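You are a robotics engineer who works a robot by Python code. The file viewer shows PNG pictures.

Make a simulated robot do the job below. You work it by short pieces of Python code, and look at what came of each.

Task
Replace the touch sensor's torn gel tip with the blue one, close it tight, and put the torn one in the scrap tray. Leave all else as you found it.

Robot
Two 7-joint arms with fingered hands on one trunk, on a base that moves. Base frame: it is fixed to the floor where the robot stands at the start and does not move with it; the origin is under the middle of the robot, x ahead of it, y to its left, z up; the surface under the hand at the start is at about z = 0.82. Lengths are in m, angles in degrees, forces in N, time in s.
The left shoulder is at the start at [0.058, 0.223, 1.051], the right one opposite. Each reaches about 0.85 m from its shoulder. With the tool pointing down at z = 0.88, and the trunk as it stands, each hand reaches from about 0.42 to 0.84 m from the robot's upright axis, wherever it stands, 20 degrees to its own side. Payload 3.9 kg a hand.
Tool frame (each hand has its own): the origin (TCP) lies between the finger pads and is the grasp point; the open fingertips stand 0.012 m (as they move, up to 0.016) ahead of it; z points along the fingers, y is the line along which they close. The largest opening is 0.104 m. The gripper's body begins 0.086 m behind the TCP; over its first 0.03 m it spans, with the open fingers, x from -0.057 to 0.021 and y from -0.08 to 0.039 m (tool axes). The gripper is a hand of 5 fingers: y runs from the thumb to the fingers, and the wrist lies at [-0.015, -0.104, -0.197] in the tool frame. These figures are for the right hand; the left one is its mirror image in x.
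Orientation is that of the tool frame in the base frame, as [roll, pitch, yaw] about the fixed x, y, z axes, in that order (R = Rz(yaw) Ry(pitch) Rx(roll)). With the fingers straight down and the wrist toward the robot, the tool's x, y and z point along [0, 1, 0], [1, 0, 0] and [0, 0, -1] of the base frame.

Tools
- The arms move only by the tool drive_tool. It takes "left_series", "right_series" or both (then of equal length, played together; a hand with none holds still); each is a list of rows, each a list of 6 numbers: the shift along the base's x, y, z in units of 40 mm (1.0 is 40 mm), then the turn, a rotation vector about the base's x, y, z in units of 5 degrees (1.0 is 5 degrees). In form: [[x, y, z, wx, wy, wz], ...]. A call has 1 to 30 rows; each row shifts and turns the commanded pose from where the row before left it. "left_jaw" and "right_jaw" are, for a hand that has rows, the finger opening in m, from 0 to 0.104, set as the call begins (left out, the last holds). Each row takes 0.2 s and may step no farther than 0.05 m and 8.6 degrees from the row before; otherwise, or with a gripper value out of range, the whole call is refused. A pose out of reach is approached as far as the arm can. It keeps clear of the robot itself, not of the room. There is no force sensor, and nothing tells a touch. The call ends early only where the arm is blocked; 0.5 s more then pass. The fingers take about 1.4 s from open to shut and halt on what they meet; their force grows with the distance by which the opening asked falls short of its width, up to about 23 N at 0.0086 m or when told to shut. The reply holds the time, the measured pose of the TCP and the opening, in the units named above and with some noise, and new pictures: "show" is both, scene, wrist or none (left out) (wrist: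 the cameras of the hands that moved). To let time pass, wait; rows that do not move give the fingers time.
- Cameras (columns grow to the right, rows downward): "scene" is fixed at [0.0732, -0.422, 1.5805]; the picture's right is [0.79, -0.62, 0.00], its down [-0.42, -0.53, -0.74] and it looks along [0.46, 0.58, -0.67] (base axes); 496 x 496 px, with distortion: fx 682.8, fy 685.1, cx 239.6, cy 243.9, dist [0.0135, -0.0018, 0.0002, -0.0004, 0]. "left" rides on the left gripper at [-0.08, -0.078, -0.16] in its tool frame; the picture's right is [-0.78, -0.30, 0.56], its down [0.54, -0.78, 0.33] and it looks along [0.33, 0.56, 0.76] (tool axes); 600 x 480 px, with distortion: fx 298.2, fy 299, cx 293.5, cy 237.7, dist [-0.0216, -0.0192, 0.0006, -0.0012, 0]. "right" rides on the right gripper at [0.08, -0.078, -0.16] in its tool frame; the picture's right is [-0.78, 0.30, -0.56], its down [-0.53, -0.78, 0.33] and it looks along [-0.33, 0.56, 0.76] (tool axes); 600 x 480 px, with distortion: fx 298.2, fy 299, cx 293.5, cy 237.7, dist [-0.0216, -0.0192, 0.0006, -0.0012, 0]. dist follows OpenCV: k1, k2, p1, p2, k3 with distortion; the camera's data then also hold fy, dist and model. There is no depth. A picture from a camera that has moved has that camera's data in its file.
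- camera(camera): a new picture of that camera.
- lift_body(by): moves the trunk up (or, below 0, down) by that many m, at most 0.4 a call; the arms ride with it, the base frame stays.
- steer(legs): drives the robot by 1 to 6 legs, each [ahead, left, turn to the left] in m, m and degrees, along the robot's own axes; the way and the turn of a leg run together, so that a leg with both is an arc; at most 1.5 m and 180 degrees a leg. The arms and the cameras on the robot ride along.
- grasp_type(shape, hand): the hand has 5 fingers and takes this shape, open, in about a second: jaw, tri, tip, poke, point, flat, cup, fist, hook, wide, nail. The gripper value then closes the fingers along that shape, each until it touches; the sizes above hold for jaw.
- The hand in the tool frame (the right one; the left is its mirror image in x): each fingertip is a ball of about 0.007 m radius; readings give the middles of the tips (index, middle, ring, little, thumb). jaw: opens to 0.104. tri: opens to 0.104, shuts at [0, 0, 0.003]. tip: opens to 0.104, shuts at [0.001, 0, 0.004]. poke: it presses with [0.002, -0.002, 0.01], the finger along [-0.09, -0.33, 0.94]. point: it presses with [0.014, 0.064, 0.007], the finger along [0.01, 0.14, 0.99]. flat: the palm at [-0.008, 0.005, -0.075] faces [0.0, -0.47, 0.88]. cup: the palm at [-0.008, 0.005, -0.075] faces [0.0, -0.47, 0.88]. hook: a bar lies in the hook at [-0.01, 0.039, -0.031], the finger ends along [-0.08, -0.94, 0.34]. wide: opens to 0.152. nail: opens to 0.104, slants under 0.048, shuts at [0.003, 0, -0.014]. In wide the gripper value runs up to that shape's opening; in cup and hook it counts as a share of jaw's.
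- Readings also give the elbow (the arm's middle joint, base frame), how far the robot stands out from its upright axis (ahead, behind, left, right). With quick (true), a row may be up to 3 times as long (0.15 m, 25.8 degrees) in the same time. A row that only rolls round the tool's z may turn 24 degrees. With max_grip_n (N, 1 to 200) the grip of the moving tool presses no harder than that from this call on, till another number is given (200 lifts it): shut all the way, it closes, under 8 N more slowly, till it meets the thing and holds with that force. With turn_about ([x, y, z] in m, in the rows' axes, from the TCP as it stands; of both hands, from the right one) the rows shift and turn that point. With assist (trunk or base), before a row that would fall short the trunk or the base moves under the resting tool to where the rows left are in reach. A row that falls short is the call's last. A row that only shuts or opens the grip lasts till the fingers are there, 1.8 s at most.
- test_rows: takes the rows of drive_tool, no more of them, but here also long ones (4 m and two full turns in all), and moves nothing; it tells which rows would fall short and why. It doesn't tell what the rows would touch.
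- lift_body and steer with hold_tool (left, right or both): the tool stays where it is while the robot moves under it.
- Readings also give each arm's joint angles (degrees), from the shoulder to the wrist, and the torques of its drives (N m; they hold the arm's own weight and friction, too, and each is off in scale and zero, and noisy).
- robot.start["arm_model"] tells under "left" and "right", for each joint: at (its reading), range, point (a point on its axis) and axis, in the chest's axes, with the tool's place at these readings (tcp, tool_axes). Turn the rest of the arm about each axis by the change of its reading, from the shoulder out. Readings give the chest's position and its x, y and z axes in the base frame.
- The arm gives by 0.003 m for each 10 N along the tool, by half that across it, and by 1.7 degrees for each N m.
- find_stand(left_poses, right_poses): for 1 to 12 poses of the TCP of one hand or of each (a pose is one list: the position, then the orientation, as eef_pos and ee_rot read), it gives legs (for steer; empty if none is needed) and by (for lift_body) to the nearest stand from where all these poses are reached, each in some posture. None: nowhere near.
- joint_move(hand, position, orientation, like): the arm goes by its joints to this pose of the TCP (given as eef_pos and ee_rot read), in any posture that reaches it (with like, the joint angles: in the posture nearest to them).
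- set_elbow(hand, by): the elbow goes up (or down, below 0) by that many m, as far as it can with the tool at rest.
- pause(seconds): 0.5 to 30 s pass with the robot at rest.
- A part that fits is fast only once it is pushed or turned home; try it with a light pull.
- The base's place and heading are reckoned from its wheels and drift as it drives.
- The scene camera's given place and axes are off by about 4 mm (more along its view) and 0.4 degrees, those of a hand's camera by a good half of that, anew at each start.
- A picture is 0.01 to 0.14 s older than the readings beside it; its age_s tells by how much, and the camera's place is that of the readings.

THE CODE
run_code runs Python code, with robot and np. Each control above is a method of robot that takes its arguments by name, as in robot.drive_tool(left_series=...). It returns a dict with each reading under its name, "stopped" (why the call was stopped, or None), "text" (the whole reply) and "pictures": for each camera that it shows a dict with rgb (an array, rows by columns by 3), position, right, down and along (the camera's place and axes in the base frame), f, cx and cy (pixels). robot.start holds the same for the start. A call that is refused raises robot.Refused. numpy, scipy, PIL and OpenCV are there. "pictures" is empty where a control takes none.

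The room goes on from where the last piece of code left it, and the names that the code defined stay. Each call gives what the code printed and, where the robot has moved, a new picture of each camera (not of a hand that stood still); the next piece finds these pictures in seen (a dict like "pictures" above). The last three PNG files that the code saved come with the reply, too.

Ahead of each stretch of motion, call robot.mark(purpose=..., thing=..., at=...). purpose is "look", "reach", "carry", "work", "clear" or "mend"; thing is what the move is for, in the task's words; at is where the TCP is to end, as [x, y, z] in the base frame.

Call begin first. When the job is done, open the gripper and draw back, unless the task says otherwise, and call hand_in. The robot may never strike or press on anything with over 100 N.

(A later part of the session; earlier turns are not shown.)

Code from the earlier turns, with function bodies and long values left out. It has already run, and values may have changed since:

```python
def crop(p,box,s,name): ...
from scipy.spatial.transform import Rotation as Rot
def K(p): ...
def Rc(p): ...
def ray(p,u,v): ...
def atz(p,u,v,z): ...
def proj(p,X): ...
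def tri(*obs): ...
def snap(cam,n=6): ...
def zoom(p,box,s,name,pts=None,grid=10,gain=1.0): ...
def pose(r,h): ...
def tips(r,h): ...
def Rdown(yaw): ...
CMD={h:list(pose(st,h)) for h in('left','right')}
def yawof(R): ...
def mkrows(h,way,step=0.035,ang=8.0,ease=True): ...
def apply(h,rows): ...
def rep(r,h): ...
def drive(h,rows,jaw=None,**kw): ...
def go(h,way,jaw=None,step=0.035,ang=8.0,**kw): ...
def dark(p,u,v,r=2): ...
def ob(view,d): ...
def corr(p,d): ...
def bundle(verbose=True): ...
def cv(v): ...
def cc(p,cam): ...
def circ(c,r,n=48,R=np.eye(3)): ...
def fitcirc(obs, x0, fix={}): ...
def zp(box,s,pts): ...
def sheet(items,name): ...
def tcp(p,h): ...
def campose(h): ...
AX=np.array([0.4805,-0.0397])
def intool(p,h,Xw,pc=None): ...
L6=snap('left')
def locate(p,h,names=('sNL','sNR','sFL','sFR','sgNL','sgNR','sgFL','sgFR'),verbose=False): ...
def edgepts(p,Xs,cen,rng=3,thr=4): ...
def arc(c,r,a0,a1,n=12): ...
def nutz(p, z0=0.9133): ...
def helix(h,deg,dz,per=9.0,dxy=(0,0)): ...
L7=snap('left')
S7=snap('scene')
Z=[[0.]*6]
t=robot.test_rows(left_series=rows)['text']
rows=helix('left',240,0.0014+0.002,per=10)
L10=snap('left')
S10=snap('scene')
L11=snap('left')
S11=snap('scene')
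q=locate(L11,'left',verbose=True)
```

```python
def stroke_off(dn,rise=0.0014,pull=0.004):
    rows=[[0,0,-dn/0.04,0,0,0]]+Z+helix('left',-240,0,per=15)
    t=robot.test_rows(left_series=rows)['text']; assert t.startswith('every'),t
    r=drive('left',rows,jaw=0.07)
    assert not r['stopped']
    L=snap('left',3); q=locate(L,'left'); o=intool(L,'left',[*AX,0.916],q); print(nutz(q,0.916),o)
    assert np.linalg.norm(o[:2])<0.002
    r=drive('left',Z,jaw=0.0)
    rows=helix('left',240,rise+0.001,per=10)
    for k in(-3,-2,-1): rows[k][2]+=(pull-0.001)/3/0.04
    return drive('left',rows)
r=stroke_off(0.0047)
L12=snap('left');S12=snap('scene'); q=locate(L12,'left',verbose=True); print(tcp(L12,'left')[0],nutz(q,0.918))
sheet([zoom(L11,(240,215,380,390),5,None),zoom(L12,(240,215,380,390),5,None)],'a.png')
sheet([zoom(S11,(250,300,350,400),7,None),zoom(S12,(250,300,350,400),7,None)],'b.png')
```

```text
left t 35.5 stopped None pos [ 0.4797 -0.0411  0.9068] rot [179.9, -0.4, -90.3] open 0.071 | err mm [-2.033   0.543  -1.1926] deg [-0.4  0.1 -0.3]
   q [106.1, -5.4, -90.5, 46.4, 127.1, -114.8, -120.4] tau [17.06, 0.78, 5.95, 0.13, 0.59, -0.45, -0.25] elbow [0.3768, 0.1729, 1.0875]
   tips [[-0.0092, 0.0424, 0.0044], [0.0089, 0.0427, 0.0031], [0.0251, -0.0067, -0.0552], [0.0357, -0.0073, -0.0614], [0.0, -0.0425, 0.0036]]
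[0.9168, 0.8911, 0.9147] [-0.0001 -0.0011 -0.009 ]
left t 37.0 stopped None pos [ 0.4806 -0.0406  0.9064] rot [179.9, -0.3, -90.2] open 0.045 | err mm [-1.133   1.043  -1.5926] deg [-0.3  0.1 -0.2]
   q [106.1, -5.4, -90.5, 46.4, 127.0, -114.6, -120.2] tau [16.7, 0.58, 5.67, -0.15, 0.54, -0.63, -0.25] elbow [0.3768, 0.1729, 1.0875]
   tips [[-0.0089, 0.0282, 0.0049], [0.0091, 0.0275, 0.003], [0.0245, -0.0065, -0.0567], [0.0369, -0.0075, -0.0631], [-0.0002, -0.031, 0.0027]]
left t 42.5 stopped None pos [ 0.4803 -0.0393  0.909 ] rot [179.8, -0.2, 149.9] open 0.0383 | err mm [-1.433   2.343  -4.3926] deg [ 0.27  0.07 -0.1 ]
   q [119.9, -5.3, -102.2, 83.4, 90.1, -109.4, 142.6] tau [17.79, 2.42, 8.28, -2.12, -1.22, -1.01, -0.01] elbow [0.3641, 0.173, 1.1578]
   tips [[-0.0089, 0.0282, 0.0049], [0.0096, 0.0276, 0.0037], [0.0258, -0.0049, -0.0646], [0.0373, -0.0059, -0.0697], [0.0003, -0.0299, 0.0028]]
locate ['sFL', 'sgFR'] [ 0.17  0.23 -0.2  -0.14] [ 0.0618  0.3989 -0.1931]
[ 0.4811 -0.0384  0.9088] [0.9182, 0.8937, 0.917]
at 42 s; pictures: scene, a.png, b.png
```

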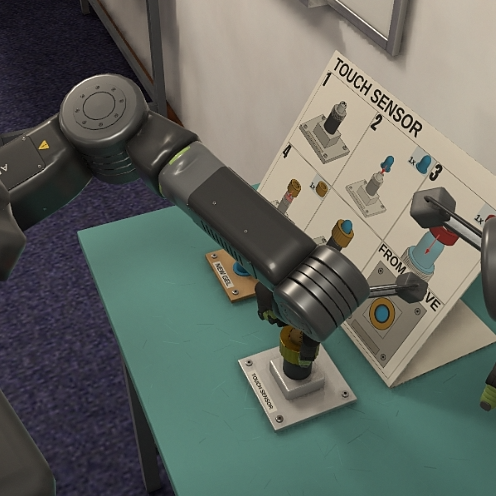

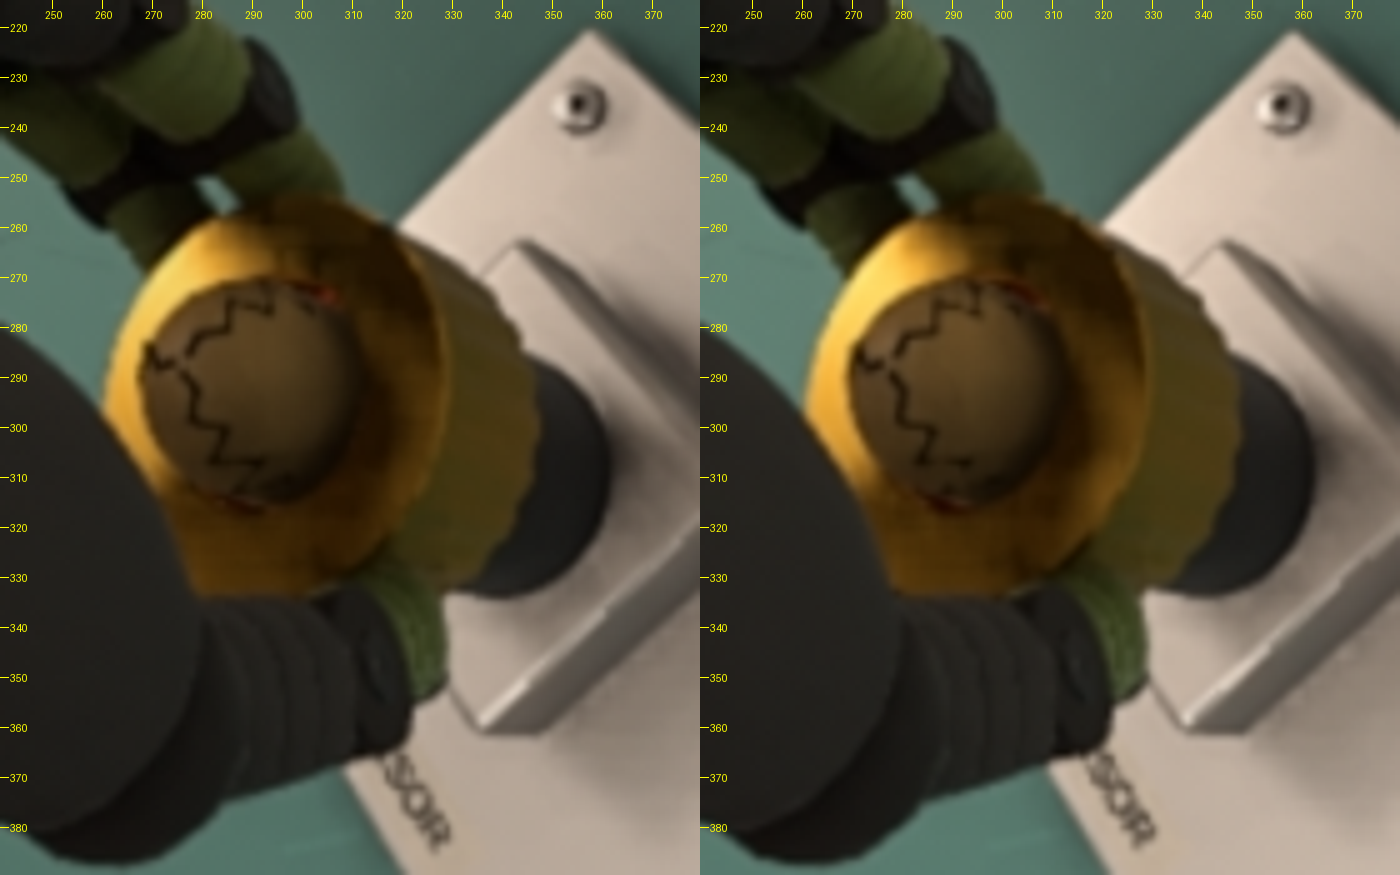

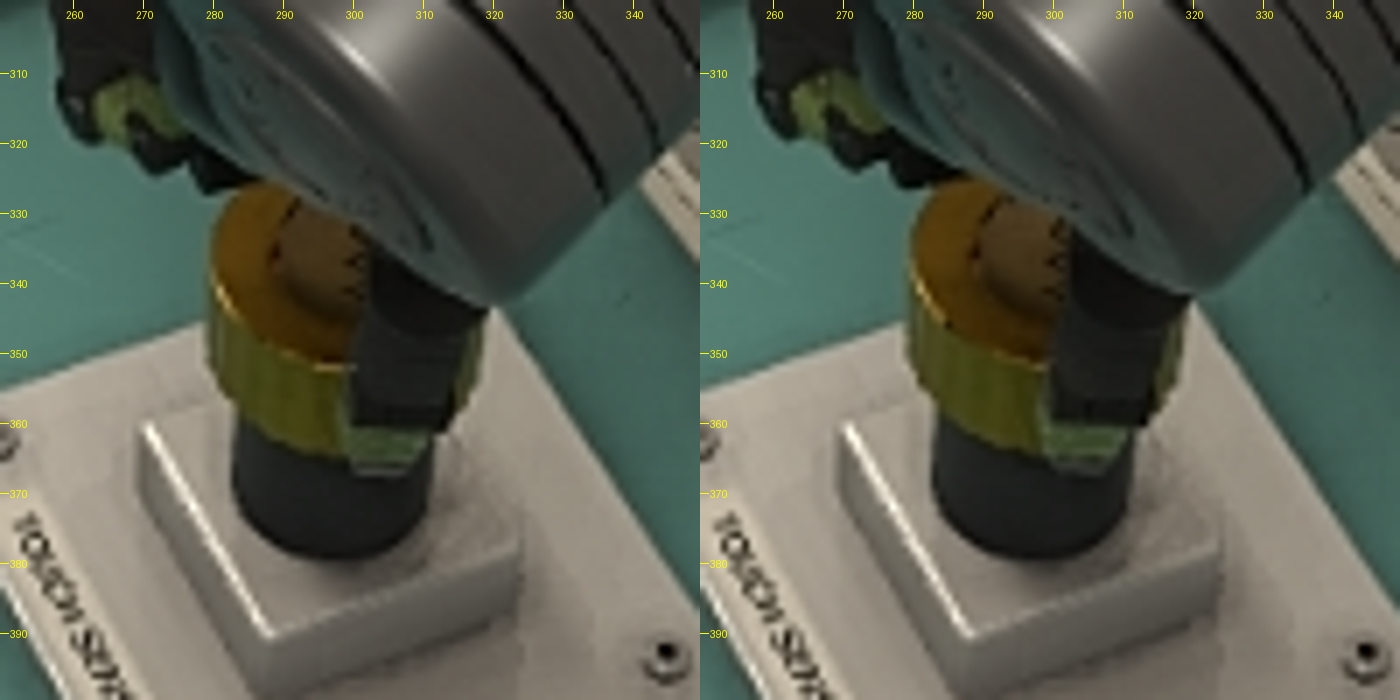

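```python
r=stroke_off(0.0042)
L13=snap('left');S13=snap('scene'); q=locate(L13,'left',verbose=True); print(tcp(L13,'left')[0],nutz(q,0.919))
sheet([zoom(L12,(240,215,380,390),5,None),zoom(L13,(240,215,380,390),5,None)],'a.png')
sheet([zoom(S12,(250,300,350,400),7,None),zoom(S13,(250,300,350,400),7,None)],'b.png')
```

```text
left t 46.8 stopped None pos [ 0.4807 -0.0402  0.9076] rot [180.0, 0.2, -90.3] open 0.0708 | err mm [-1.033   1.443  -1.5926] deg [ 0.2 -0.  -0.3]
   q [105.7, -5.7, -89.4, 45.9, 125.8, -115.6, -120.0] tau [16.11, -0.17, 5.65, 0.34, 0.6, -0.43, -0.17] elbow [0.3802, 0.1704, 1.0844]
   tips [[-0.0092, 0.0414, 0.0029], [0.0094, 0.0415, 0.004], [0.0248, -0.0064, -0.0566], [0.0368, -0.0089, -0.0614], [0.0007, -0.0427, 0.0033]]
[0.9185, 0.8929, 0.9169] [ 0.0009  0.0005 -0.0068]
left t 48.3 stopped None pos [ 0.4797 -0.0411  0.9081] rot [179.9, 0.2, -90.2] open 0.0436 | err mm [-2.033   0.543  -1.0926] deg [ 0.2  0.1 -0.2]
   q [105.7, -5.8, -89.4, 45.8, 125.8, -115.5, -119.9] tau [17.13, 0.17, 6.0, 0.31, 0.61, -0.34, -0.21] elbow [0.3802, 0.1711, 1.0854]
   tips [[-0.0095, 0.0291, 0.0032], [0.009, 0.0281, 0.0044], [0.0255, -0.0062, -0.0569], [0.0362, -0.0076, -0.0628], [0.0004, -0.0298, 0.0024]]
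left t 53.8 stopped None pos [ 0.4805 -0.0411  0.9105] rot [180.0, 0.0, 150.1] open 0.0385 | err mm [-1.233   0.543  -4.0926] deg [-0.  -0.   0.1]
   q [120.7, -5.4, -103.1, 83.4, 91.0, -108.3, 142.7] tau [17.28, 1.79, 9.36, -2.21, -0.79, -0.9, -0.06] elbow [0.3636, 0.1752, 1.1625]
   tips [[-0.0098, 0.0278, 0.004], [0.0086, 0.0279, 0.004], [0.0249, -0.0056, -0.0653], [0.0369, -0.0049, -0.0699], [0.0004, -0.0298, 0.0024]]
locate ['sNR', 'sFL'] [ 0.19  0.23 -0.14 -0.06] [ 0.249   0.6327 -0.4881]
[ 0.4815 -0.0389  0.9109] [0.9186, 0.8939, 0.9181]
at 54 s; pictures: scene, a.png, b.png
```

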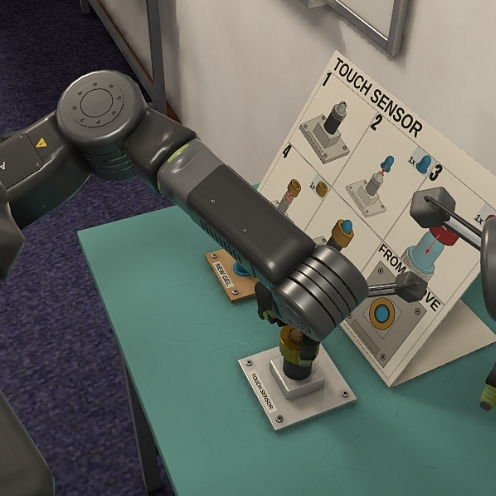

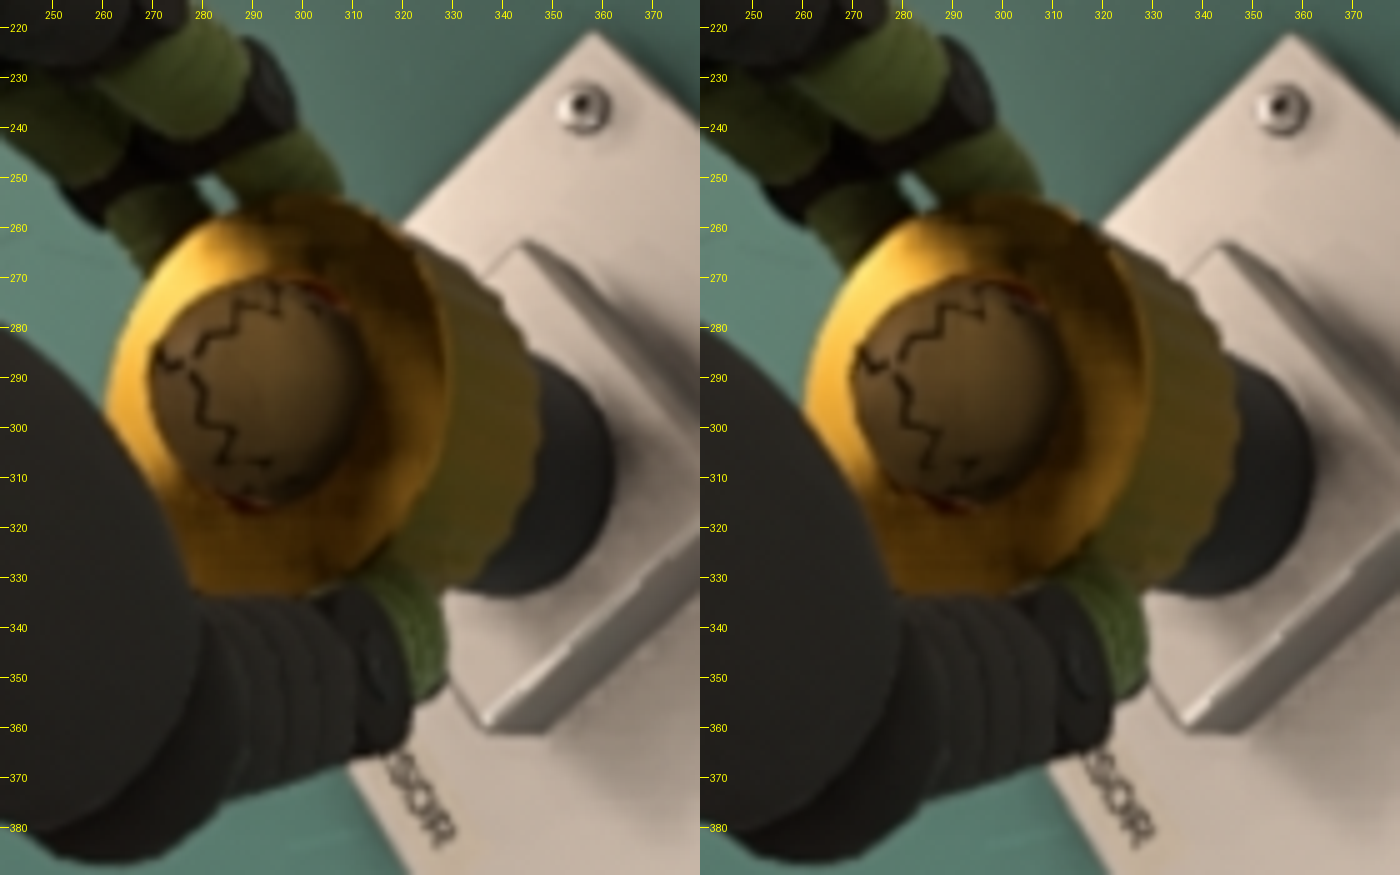

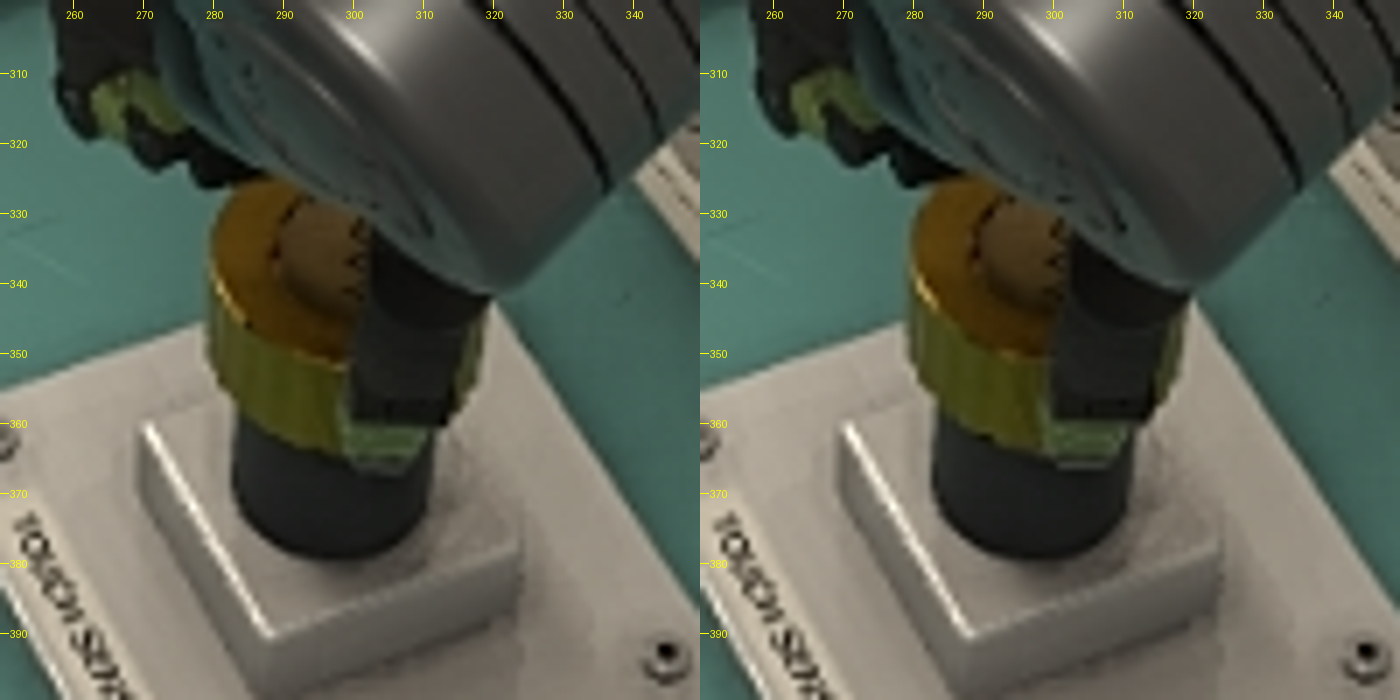

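```python
r=stroke_off(0.0043)
L14=snap('left');S14=snap('scene'); q=locate(L14,'left',verbose=True); print(tcp(L14,'left')[0],nutz(q,0.920))
sheet([zoom(L13,(240,215,380,390),5,None),zoom(L14,(240,215,380,390),5,None)],'a.png')
sheet([zoom(S13,(250,300,350,400),7,None),zoom(S14,(250,300,350,400),7,None)],'b.png')
```

```text
left t 58.2 stopped None pos [ 0.4808 -0.0414  0.9101] rot [179.6, 0.0, -90.1] open 0.0694 | err mm [-0.933   0.243  -0.1926] deg [ 0.   0.4 -0.1]
   q [106.5, -5.9, -91.3, 45.4, 127.8, -115.1, -120.7] tau [16.12, -0.12, 5.67, 0.04, 0.58, -0.5, -0.17] elbow [0.3772, 0.171, 1.0889]
   tips [[-0.009, 0.0422, 0.0036], [0.0078, 0.0427, 0.0037], [0.0248, -0.0074, -0.0545], [0.0357, -0.0076, -0.0625], [0.0003, -0.0428, 0.0029]]
[None, 0.8939, 0.9182] [ 0.0006  0.0008 -0.0048]
left t 59.9 stopped None pos [ 0.4813 -0.0398  0.9098] rot [179.7, -0.1, -90.0] open 0.0407 | err mm [-0.433   1.843  -0.4926] deg [-0.1  0.3 -0. ]
   q [106.5, -5.8, -91.2, 45.6, 127.7, -115.0, -120.5] tau [17.25, 0.26, 5.76, 0.03, 0.61, -0.44, -0.23] elbow [0.3786, 0.1687, 1.0878]
   tips [[-0.0083, 0.028, 0.0049], [0.0085, 0.0275, 0.0043], [0.0251, -0.0065, -0.0587], [0.0356, -0.0075, -0.0653], [0.0004, -0.0299, 0.0032]]
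left t 65.4 stopped None pos [ 0.4797 -0.0418  0.9157] rot [179.8, -0.1, 150.0] open 0.0389 | err mm [-2.033  -0.157   0.0074] deg [ 0.22 -0.01 -0.  ]
   q [121.0, -5.5, -102.4, 83.0, 91.0, -109.1, 142.2] tau [14.13, 3.14, 6.39, -1.63, -0.52, -0.77, -0.24] elbow [0.3633, 0.1709, 1.165]
   tips [[-0.0083, 0.028, 0.0049], [0.0085, 0.0275, 0.0043], [0.0246, -0.0031, -0.0663], [0.038, -0.006, -0.0708], [-0.0002, -0.0299, 0.0029]]
locate ['sNR', 'sFL'] [ 0.32  0.29 -0.22 -0.22] [ 0.4835  0.3451 -0.6242]
[ 0.4803 -0.0397  0.915 ] [0.9213, 0.8958, 0.9212]
at 65 s; pictures: scene, left, a.png, b.png
```

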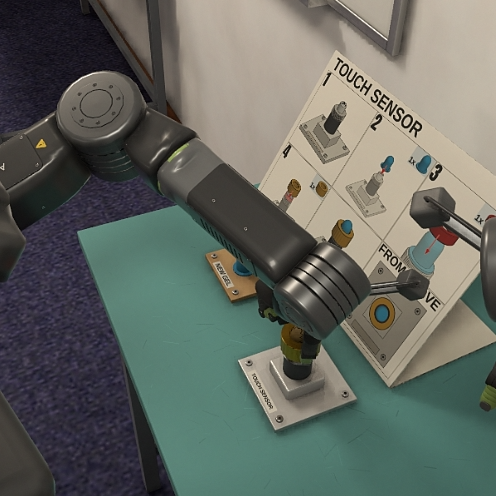

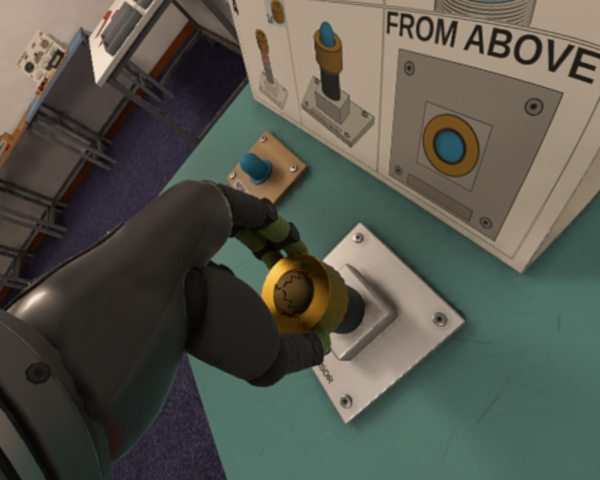

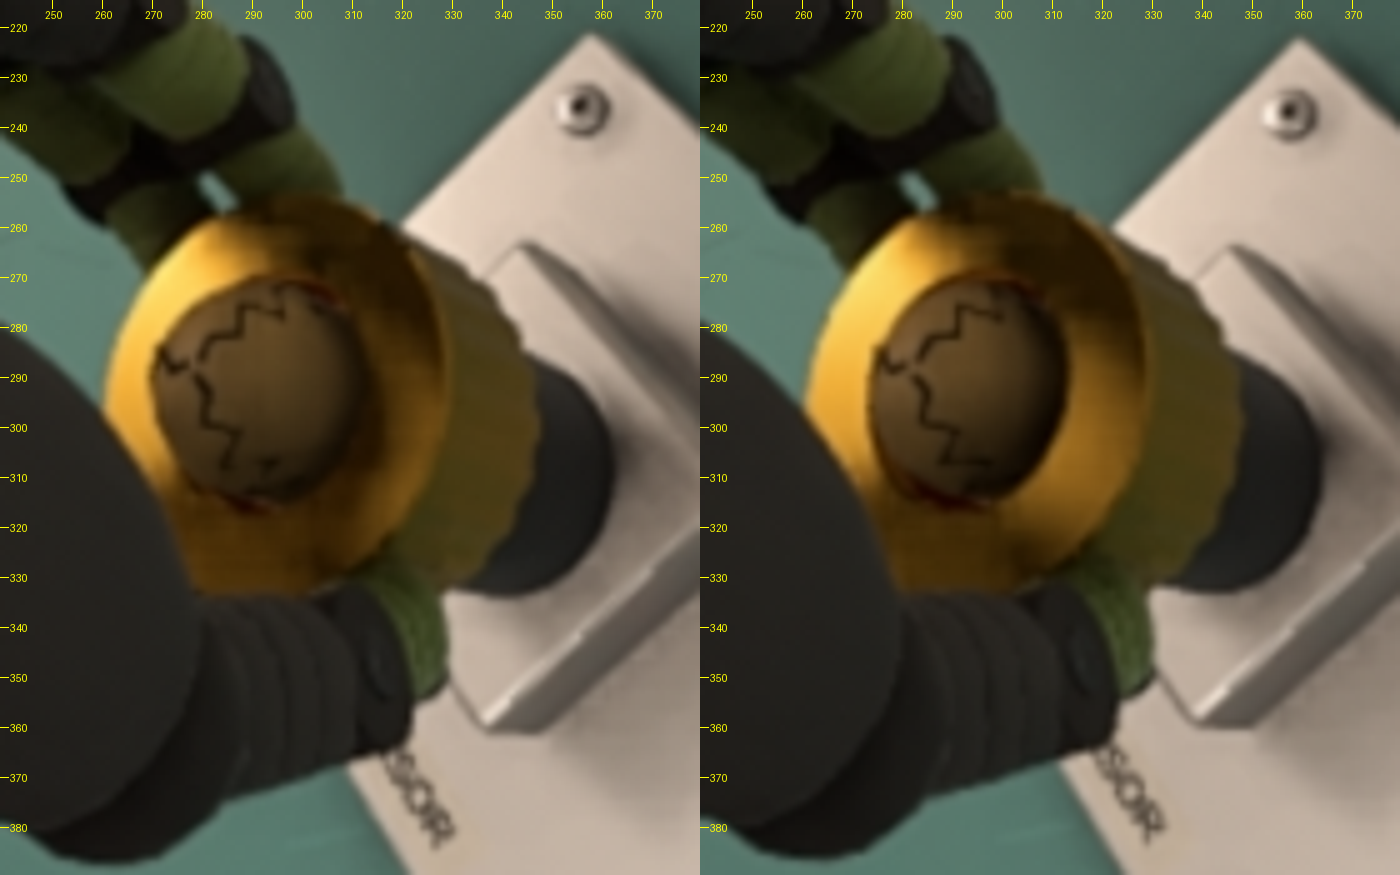

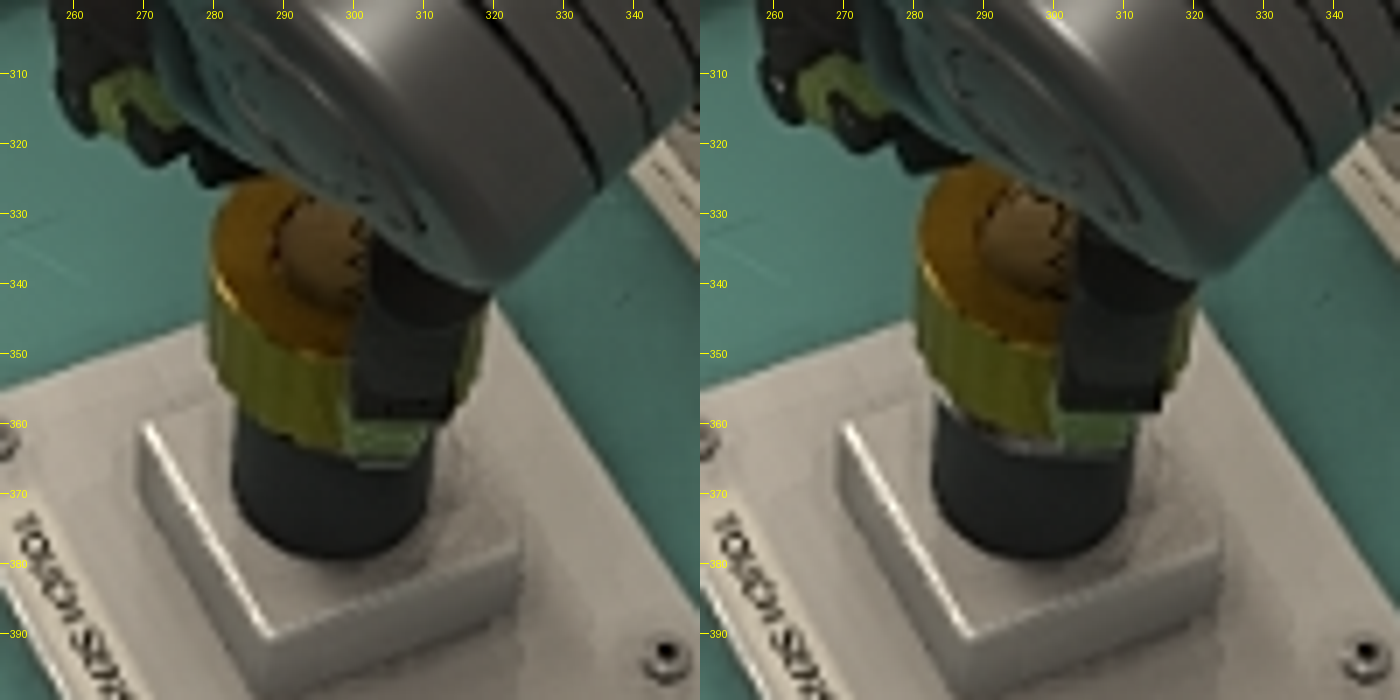

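```python
robot.mark(purpose='carry',thing="the touch sensor's brass nut",at=[0.4805,-0.0397,0.96])
r=go('left',[(CMD['left'][0]+[0,0.001,0.003],None),(CMD['left'][0]+[0,0.001,0.018],None)],step=0.005)
L15=snap('left');S15=snap('scene')
sheet([zoom(L15,(240,215,380,390),5,None),zoom(S15,(250,290,350,400),8,None)],'a.png')
```

```text
left t 66.8 stopped None pos [ 0.4796 -0.0383  0.9326] rot [179.9, -0.1, 149.8] open 0.0389 | err mm [-2.133   2.343  -1.0926] deg [ 0.14  0.04 -0.2 ]
   q [122.6, -5.0, -101.0, 82.5, 91.8, -110.5, 140.8] tau [14.8, 3.17, 6.73, -1.81, -0.45, -0.93, -0.22] elbow [0.3571, 0.1762, 1.1729]
   tips [[-0.0083, 0.028, 0.0049], [0.0085, 0.0275, 0.0043], [0.0246, -0.0031, -0.0663], [0.038, -0.006, -0.0708], [-0.0001, -0.0302, 0.0032]]
at 67 s; pictures: scene, left, a.png
```

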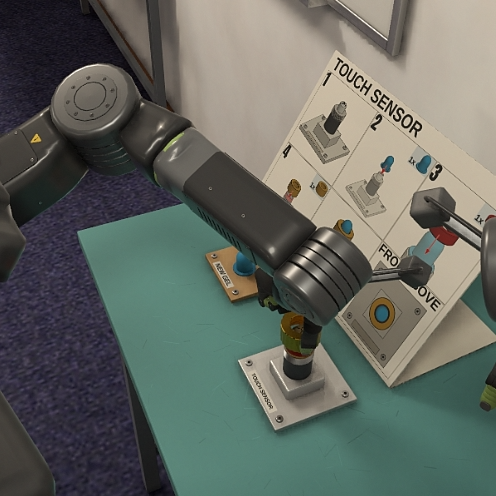

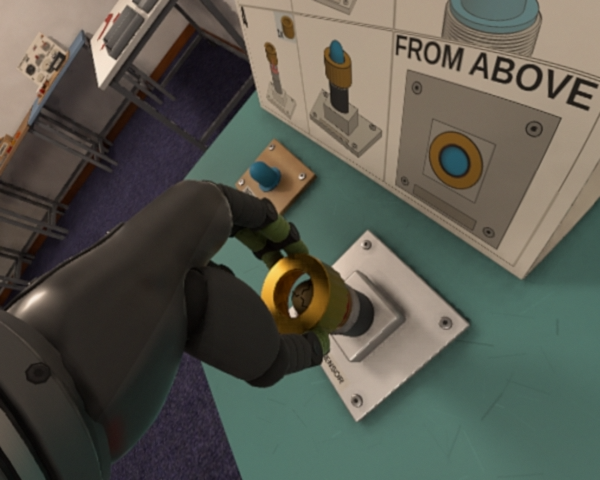

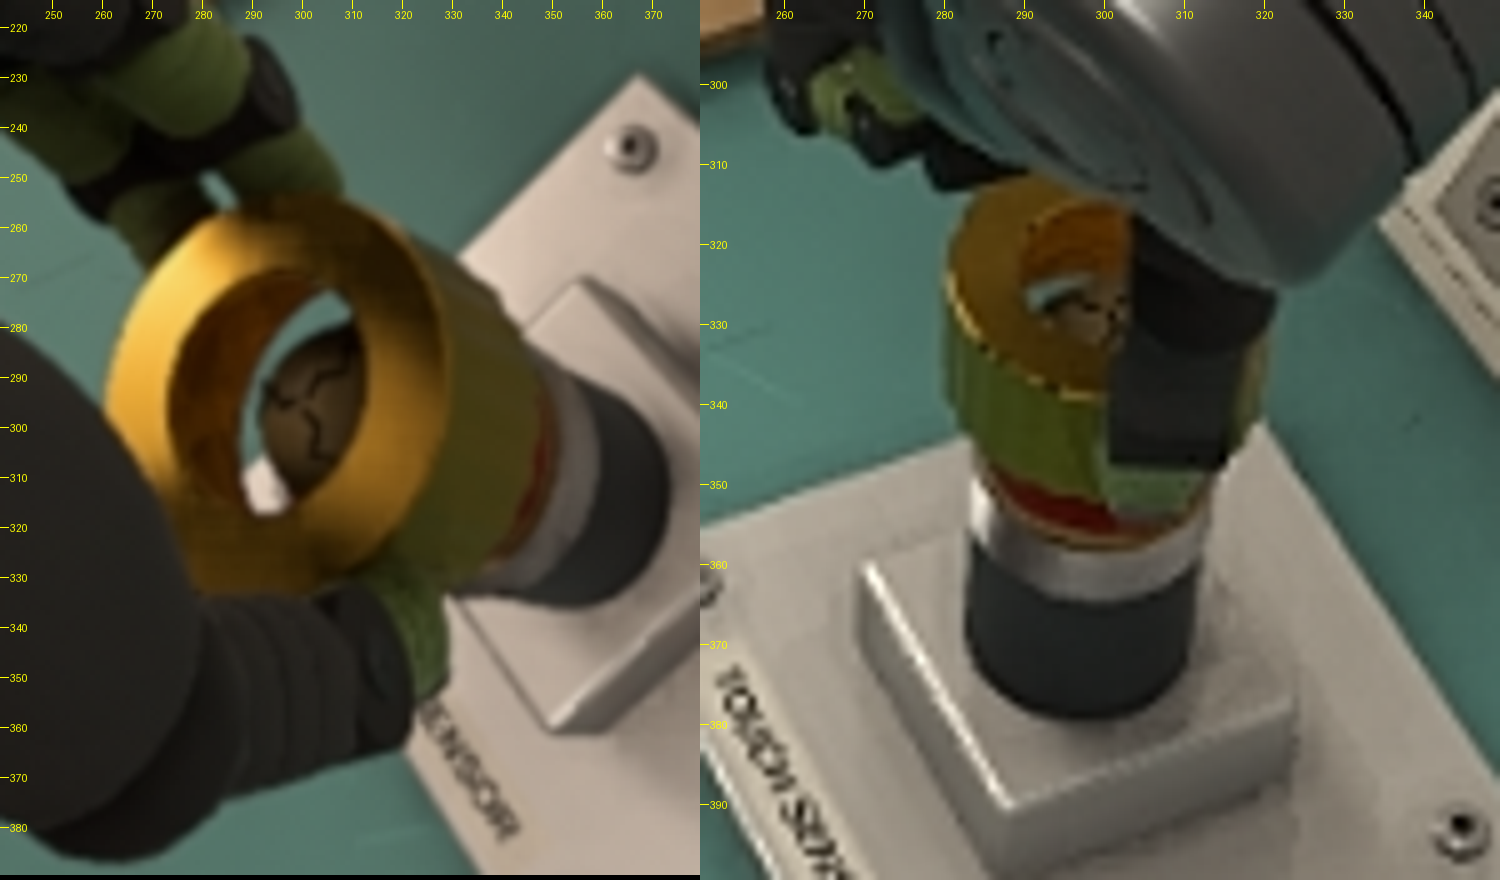

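```python
q6=locate(L6,'left');q2=cv('L2');q1=cv('L1')
sheet([zoom(q2,(255,70,365,175),6,None),zoom(q6,(212,45,332,160),6,None)],'a.png')
GX=np.array([0.557,0.1675])
def gelpts(c,z0,H=0.036,r=0.0132,rf=0.0175):
    return np.vstack([circ([*c,z0],rf,32),circ([*c,z0+.003],rf,32),circ([*c,z0+.003],r,24),circ([*c,z0+H-r],r,24),[[*c,z0+H]]])
q7=locate(L15,'left')
g=gelpts(GX,0.8288)
sheet([zoom(cv('S0'),(225,240,265,285),12,None,proj(cv('S0'),g)),zoom(q1,(315,380,365,430),10,None,proj(q1,g)),zoom(q7,(245,155,290,200),11,None,proj(q7,g))],'b.png')
for nm,w in dict(sensor=[0.4805,-0.04,0.90],gel=[0.557,0.1675,0.845],tray=[0.335,-0.29,0.86],ring=[0.45,-0.18,0.83]).items():
  for yw in(70,90,110,130):
    p,R=CMD['right']; rows=[list((np.array(w)-p)/0.04)+[0,0,(yw-90)/5]]
    print(nm,yw,robot.test_rows(right_series=rows)['text'].split('\n')[0][:150])
```

```text
sensor 70 right hand would fall short: row 1 (row 1: the arm would meet the other arm; short by 0.179 m and 12.0 degrees; the last pose is in reach with the tru
sensor 90 right hand would fall short: row 1 (row 1: the arm would meet the other arm; short by 0.169 m and 0.0 degrees; the last pose is in reach with the trun
sensor 110 right hand would fall short: row 1 (row 1: the arm would meet the other arm; short by 0.155 m and 10.0 degrees; the last pose is in reach with the tru
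sensor 130 right hand would fall short: row 1 (row 1: the arm would meet the other arm; short by 0.137 m and 17.0 degrees; the last pose is in reach with the tru
gel 70 right hand would fall short: row 1 (row 1: the arm would meet the other arm; short by 0.37 m and 15.0 degrees; another posture of the arm reaches the 
gel 90 right hand would fall short: row 1 (row 1: the arm would meet the other arm; short by 0.364 m and 0.0 degrees; another posture of the arm reaches the 
gel 110 right hand would fall short: row 1 (row 1: the arm would meet the other arm; short by 0.355 m and 14.0 degrees; the last pose is in reach with the tru
gel 130 right hand would fall short: row 1 (row 1: the arm would meet the other arm; short by 0.346 m and 26.0 degrees; the last pose is in reach with the tru
tray 70 right hand would fall short: row 1 (row 1: joint 4 at its end (1 is at the shoulder); short by 0.074 m and 5.0 degrees; the last pose is in reach with
tray 90 right hand would fall short: row 1 (row 1: joint 4 at its end (1 is at the shoulder); short by 0.062 m and 0.0 degrees; the last pose is in reach with
tray 110 right hand would fall short: row 1 (row 1: joint 4 at its end (1 is at the shoulder); short by 0.032 m and 2.0 degrees; the last pose is in reach with
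tray 130 right hand would fall short: row 1 (row 1: joint 7 at its end (1 is at the shoulder); short by 0.024 m and 4.0 degrees; another posture of the arm rea
ring 70 every row is in reach
ring 90 every row is in reach
ring 110 every row is in reach
ring 130 every row is in reach
at 67 s; pictures: scene, a.png, b.png
```

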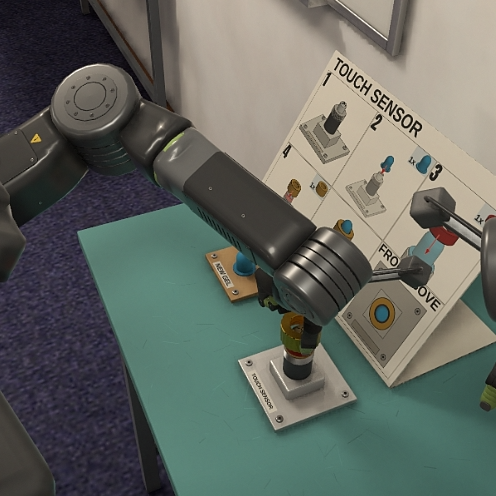

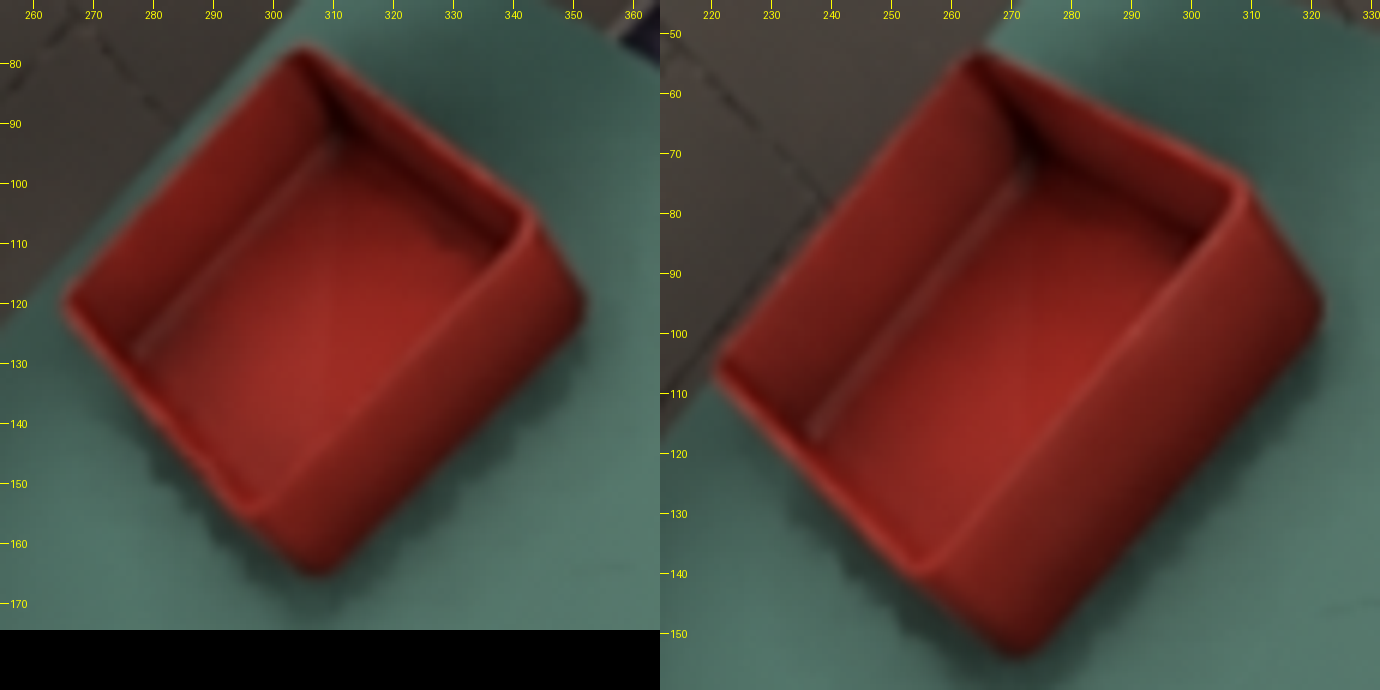

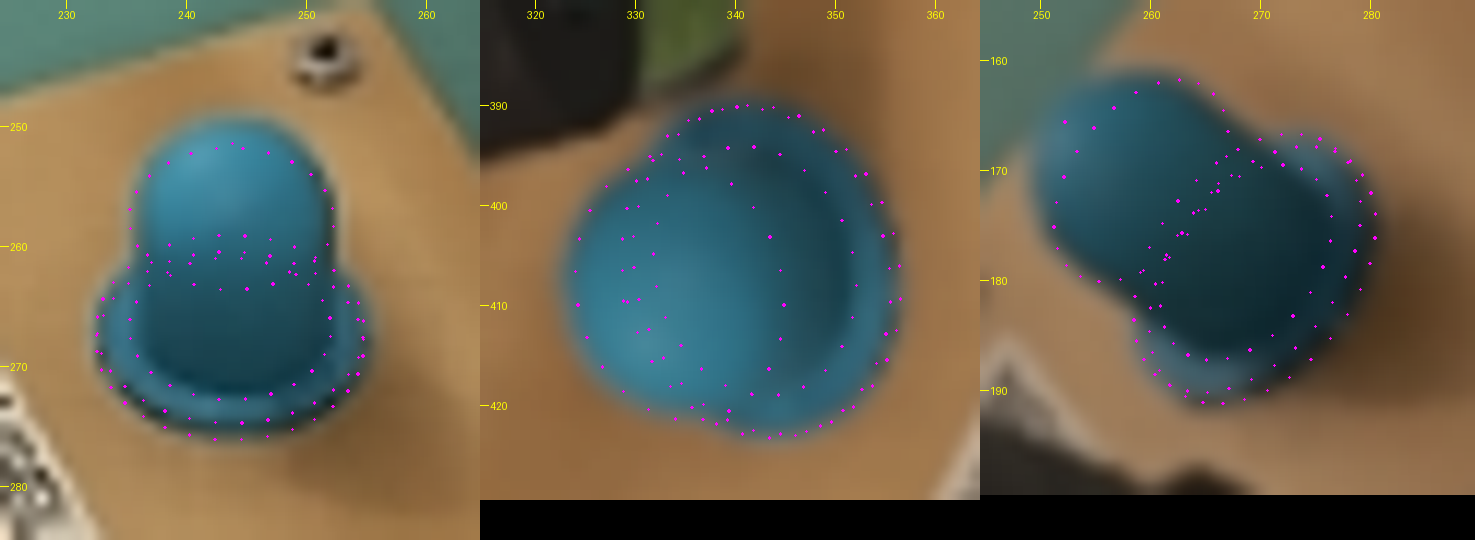

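```python
T1=tri((q2,296,155),(q6,254.5,140),(cv('R0'),75,438))[0]
print(tri((q2,296,155),(q6,254.5,140),(cv('R0'),75,438)))
zt=T1[2]
TC=np.array([np.mean([atz(q2,*a,zt),atz(q6,*b,zt)],0) for a,b in(((296,155),(254.5,140)),((343,105),(309,74.5)),((305,77.5),(264.5,53)),((265.5,120),(221,106)))])
print(TC,TC.mean(0)); print(atz(q2,307,165,0.822))
TRAY=TC.mean(0)
for dz in(0.845,0.87):
 for dx in(0,0.02):
  for yw,tilt in((100,0),(120,0),(110,15),(110,25),(90,25),(120,15)):
    p,R=CMD['right']; R2=Rot.from_euler('y',tilt,degrees=True).as_matrix()@Rdown(yw)
    rows=[list((np.r_[TRAY[0]+dx,TRAY[1],dz]-p)/0.04)+list(np.degrees(Rot.from_matrix(R2@R.T).as_rotvec())/5)]
    print(dz,dx,yw,tilt,robot.test_rows(right_series=rows)['text'].split('\n')[0][30:260])
```

```text
(array([ 0.3788, -0.2424,  0.8559]), [0.0008, 0.0005, 0.0004])
[[ 0.3786 -0.2424  0.8559]
 [ 0.285  -0.2201  0.8559]
 [ 0.2557 -0.3347  0.8559]
 [ 0.3473 -0.3601  0.8559]] [ 0.3167 -0.2893  0.8559]
[ 0.3762 -0.2465  0.822 ]
0.845 0 100 0 ow 1 (row 1: joint 4 at its end (1 is at the shoulder); short by 0.079 m and 2.0 degrees; the last pose is in reach with the trunk moved by 0.1 m; with assist the robot looks for a place from which the rows are in reach)
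0.845 0 120 0 ow 1 (row 1: joint 4 at its end (1 is at the shoulder); short by 0.035 m and 3.0 degrees; the last pose is in reach with the trunk moved by 0.05 m; with assist the robot looks for a place from which the rows are in reach)
0.845 0 110 15 
0.845 0 110 25 
0.845 0 90 25 
0.845 0 120 15 
0.845 0.02 100 0 ow 1 (row 1: joint 4 at its end (1 is at the shoulder); short by 0.055 m and 1.0 degrees; the last pose is in reach with the trunk moved by 0.1 m; with assist the robot looks for a place from which the rows are in reach)
0.845 0.02 120 0 
0.845 0.02 110 15 
0.845 0.02 110 25 
0.845 0.02 90 25 
0.845 0.02 120 15 
0.87 0 100 0 ow 1 (row 1: joint 4 at its end (1 is at the shoulder); short by 0.068 m and 3.0 degrees; the last pose is in reach with the trunk moved by -0.15 m; with assist the robot looks for a place from which the rows are in reach)
0.87 0 120 0 ow 1 (row 1: joint 4 at its end (1 is at the shoulder); short by 0.03 m and 3.0 degrees; the last pose is in reach with the trunk moved by 0.05 m; with assist the robot looks for a place from which the rows are in reach)
0.87 0 110 15 
0.87 0 110 25 
0.87 0 90 25 
0.87 0 120 15 
0.87 0.02 100 0 ow 1 (row 1: joint 4 at its end (1 is at the shoulder); short by 0.046 m and 2.0 degrees; the last pose is in reach with the trunk moved by 0.1 m; with assist the robot looks for a place from which the rows are in reach)
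0.87 0.02 120 0 
0.87 0.02 110 15 
0.87 0.02 110 25 
0.87 0.02 90 25 
0.87 0.02 120 15
at 67 s; pictures: scene
```

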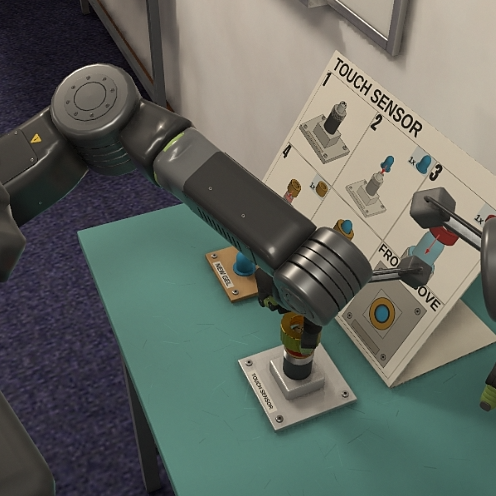

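```python
def longrows(h,way):
    p,R=CMD[h]; rows=[]
    for w,R2 in way:
        rows.append([float(x) for x in list((np.array(w)-p)/0.04)+list(np.degrees(Rot.from_matrix(R2@R.T).as_rotvec())/5)]); p=np.array(w);R=R2
    return rows
for park,yp in(([0.47,0.36,1.0],60),([0.45,0.40,1.0],70)):
  for yw in(110,130):
    lr=longrows('left',[(CMD['left'][0]+[0,0,.04],Rdown(150)),(park,Rdown(yp))])+Z*6
    rr=Z*2+longrows('right',[([*AX,0.96],Rdown(yw)),([*AX,0.90],Rdown(yw)),([*AX,0.96],Rdown(yw)),([*GX,0.92],Rdown(yw)),([*GX,0.845],Rdown(yw)),([*GX,0.95],Rdown(yw))])
    print(park,yw,robot.test_rows(left_series=lr,right_series=rr)['text'][:400])
```

```text
[0.47, 0.36, 1.0] 110 every row is in reach
left fingertips at the last pose, as now bent (base frame): [[0.488, 0.339, 0.995], [0.497, 0.355, 0.995], [0.477, 0.384, 1.065], [0.482, 0.396, 1.07], [0.442, 0.376, 0.996]]
right fingertips at the last pose, as now bent (base frame): [[0.608, 0.195, 0.949], [0.615, 0.179, 0.948], [0.621, 0.163, 0.952], [0.624, 0.148, 0.971], [0.5, 0.149, 0.95]]
[0.47, 0.36, 1.0] 130 every row is in reach
left fingertips at the last pose, as now bent (base frame): [[0.488, 0.339, 0.995], [0.497, 0.355, 0.995], [0.477, 0.384, 1.065], [0.482, 0.396, 1.07], [0.442, 0.376, 0.996]]
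right fingertips at the last pose, as now bent (base frame): [[0.596, 0.211, 0.949], [0.608, 0.199, 0.948], [0.619, 0.186, 0.952], [0.627, 0.173, 0.971], [0.511, 0.131, 0.95]]
[0.45, 0.4, 1.0] 110 every row is in reach
left fingertips at the last pose, as now bent (base frame): [[0.471, 0.383, 0.995], [0.478, 0.4, 0.995], [0.453, 0.426, 1.065], [0.455, 0.438, 1.07], [0.42, 0.411, 0.996]]
right fingertips at the last pose, as now bent (base frame): [[0.608, 0.195, 0.949], [0.615, 0.179, 0.948], [0.621, 0.163, 0.952], [0.624, 0.148, 0.971], [0.5, 0.149, 0.95]]
[0.45, 0.4, 1.0] 130 every row is in reach
left fingertips at the last pose, as now bent (base frame): [[0.471, 0.383, 0.995], [0.478, 0.4, 0.995], [0.453, 0.426, 1.065], [0.455, 0.438, 1.07], [0.42, 0.411, 0.996]]
right fingertips at the last pose, as now bent (base frame): [[0.596, 0.211, 0.949], [0.608, 0.199, 0.948], [0.619, 0.186, 0.952], [0.627, 0.173, 0.971], [0.511, 0.131, 0.95]]
at 67 s; pictures: scene
```

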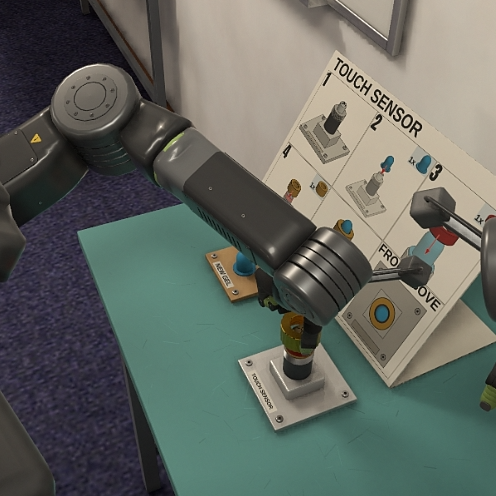

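```python
robot.mark(purpose='carry',thing="the touch sensor's brass nut",at=[0.48,0.32,0.96])
p=CMD['left'][0]
rows=mkrows('left',[(p+[0,0,.025],Rdown(150)),(p+[0,0.03,.04],Rdown(140)),([0.48,0.32,0.96],Rdown(15))],step=0.03,ang=8)
t=robot.test_rows(left_series=rows)['text']; print(len(rows),t); assert t.startswith('every')
r=drive('left',rows)
L16=snap('left');S16=snap('scene',10)
s=cc(S16,'scene')
sheet([zoom(s,(270,310,330,390),12,None)],'a.png')
```

```text
19 every row is in reach
left fingertips at the last pose, as now bent (base frame): [[0.477, 0.291, 0.955], [0.494, 0.296, 0.955], [0.501, 0.331, 1.025], [0.512, 0.336, 1.03], [0.471, 0.35, 0.956]]
left t 71.5 stopped None pos [0.4788 0.3222 0.9587] rot [179.7, 0.1, 15.1] open 0.0388 | err mm [-1.2  2.2 -1.3] deg [-0.32  0.02  0.1 ]
   q [111.7, 69.7, -87.5, 92.1, 123.8, -80.0, -50.8] tau [11.28, -3.43, 8.7, 0.33, 0.78, 0.52, -0.15] elbow [0.1861, 0.5229, 1.0846]
   tips [[-0.008, 0.0276, 0.0042], [0.0085, 0.0275, 0.0043], [0.0246, -0.0031, -0.0663], [0.038, -0.006, -0.0708], [0.0013, -0.0292, 0.0028]]
at 72 s; pictures: scene, left, a.png
```

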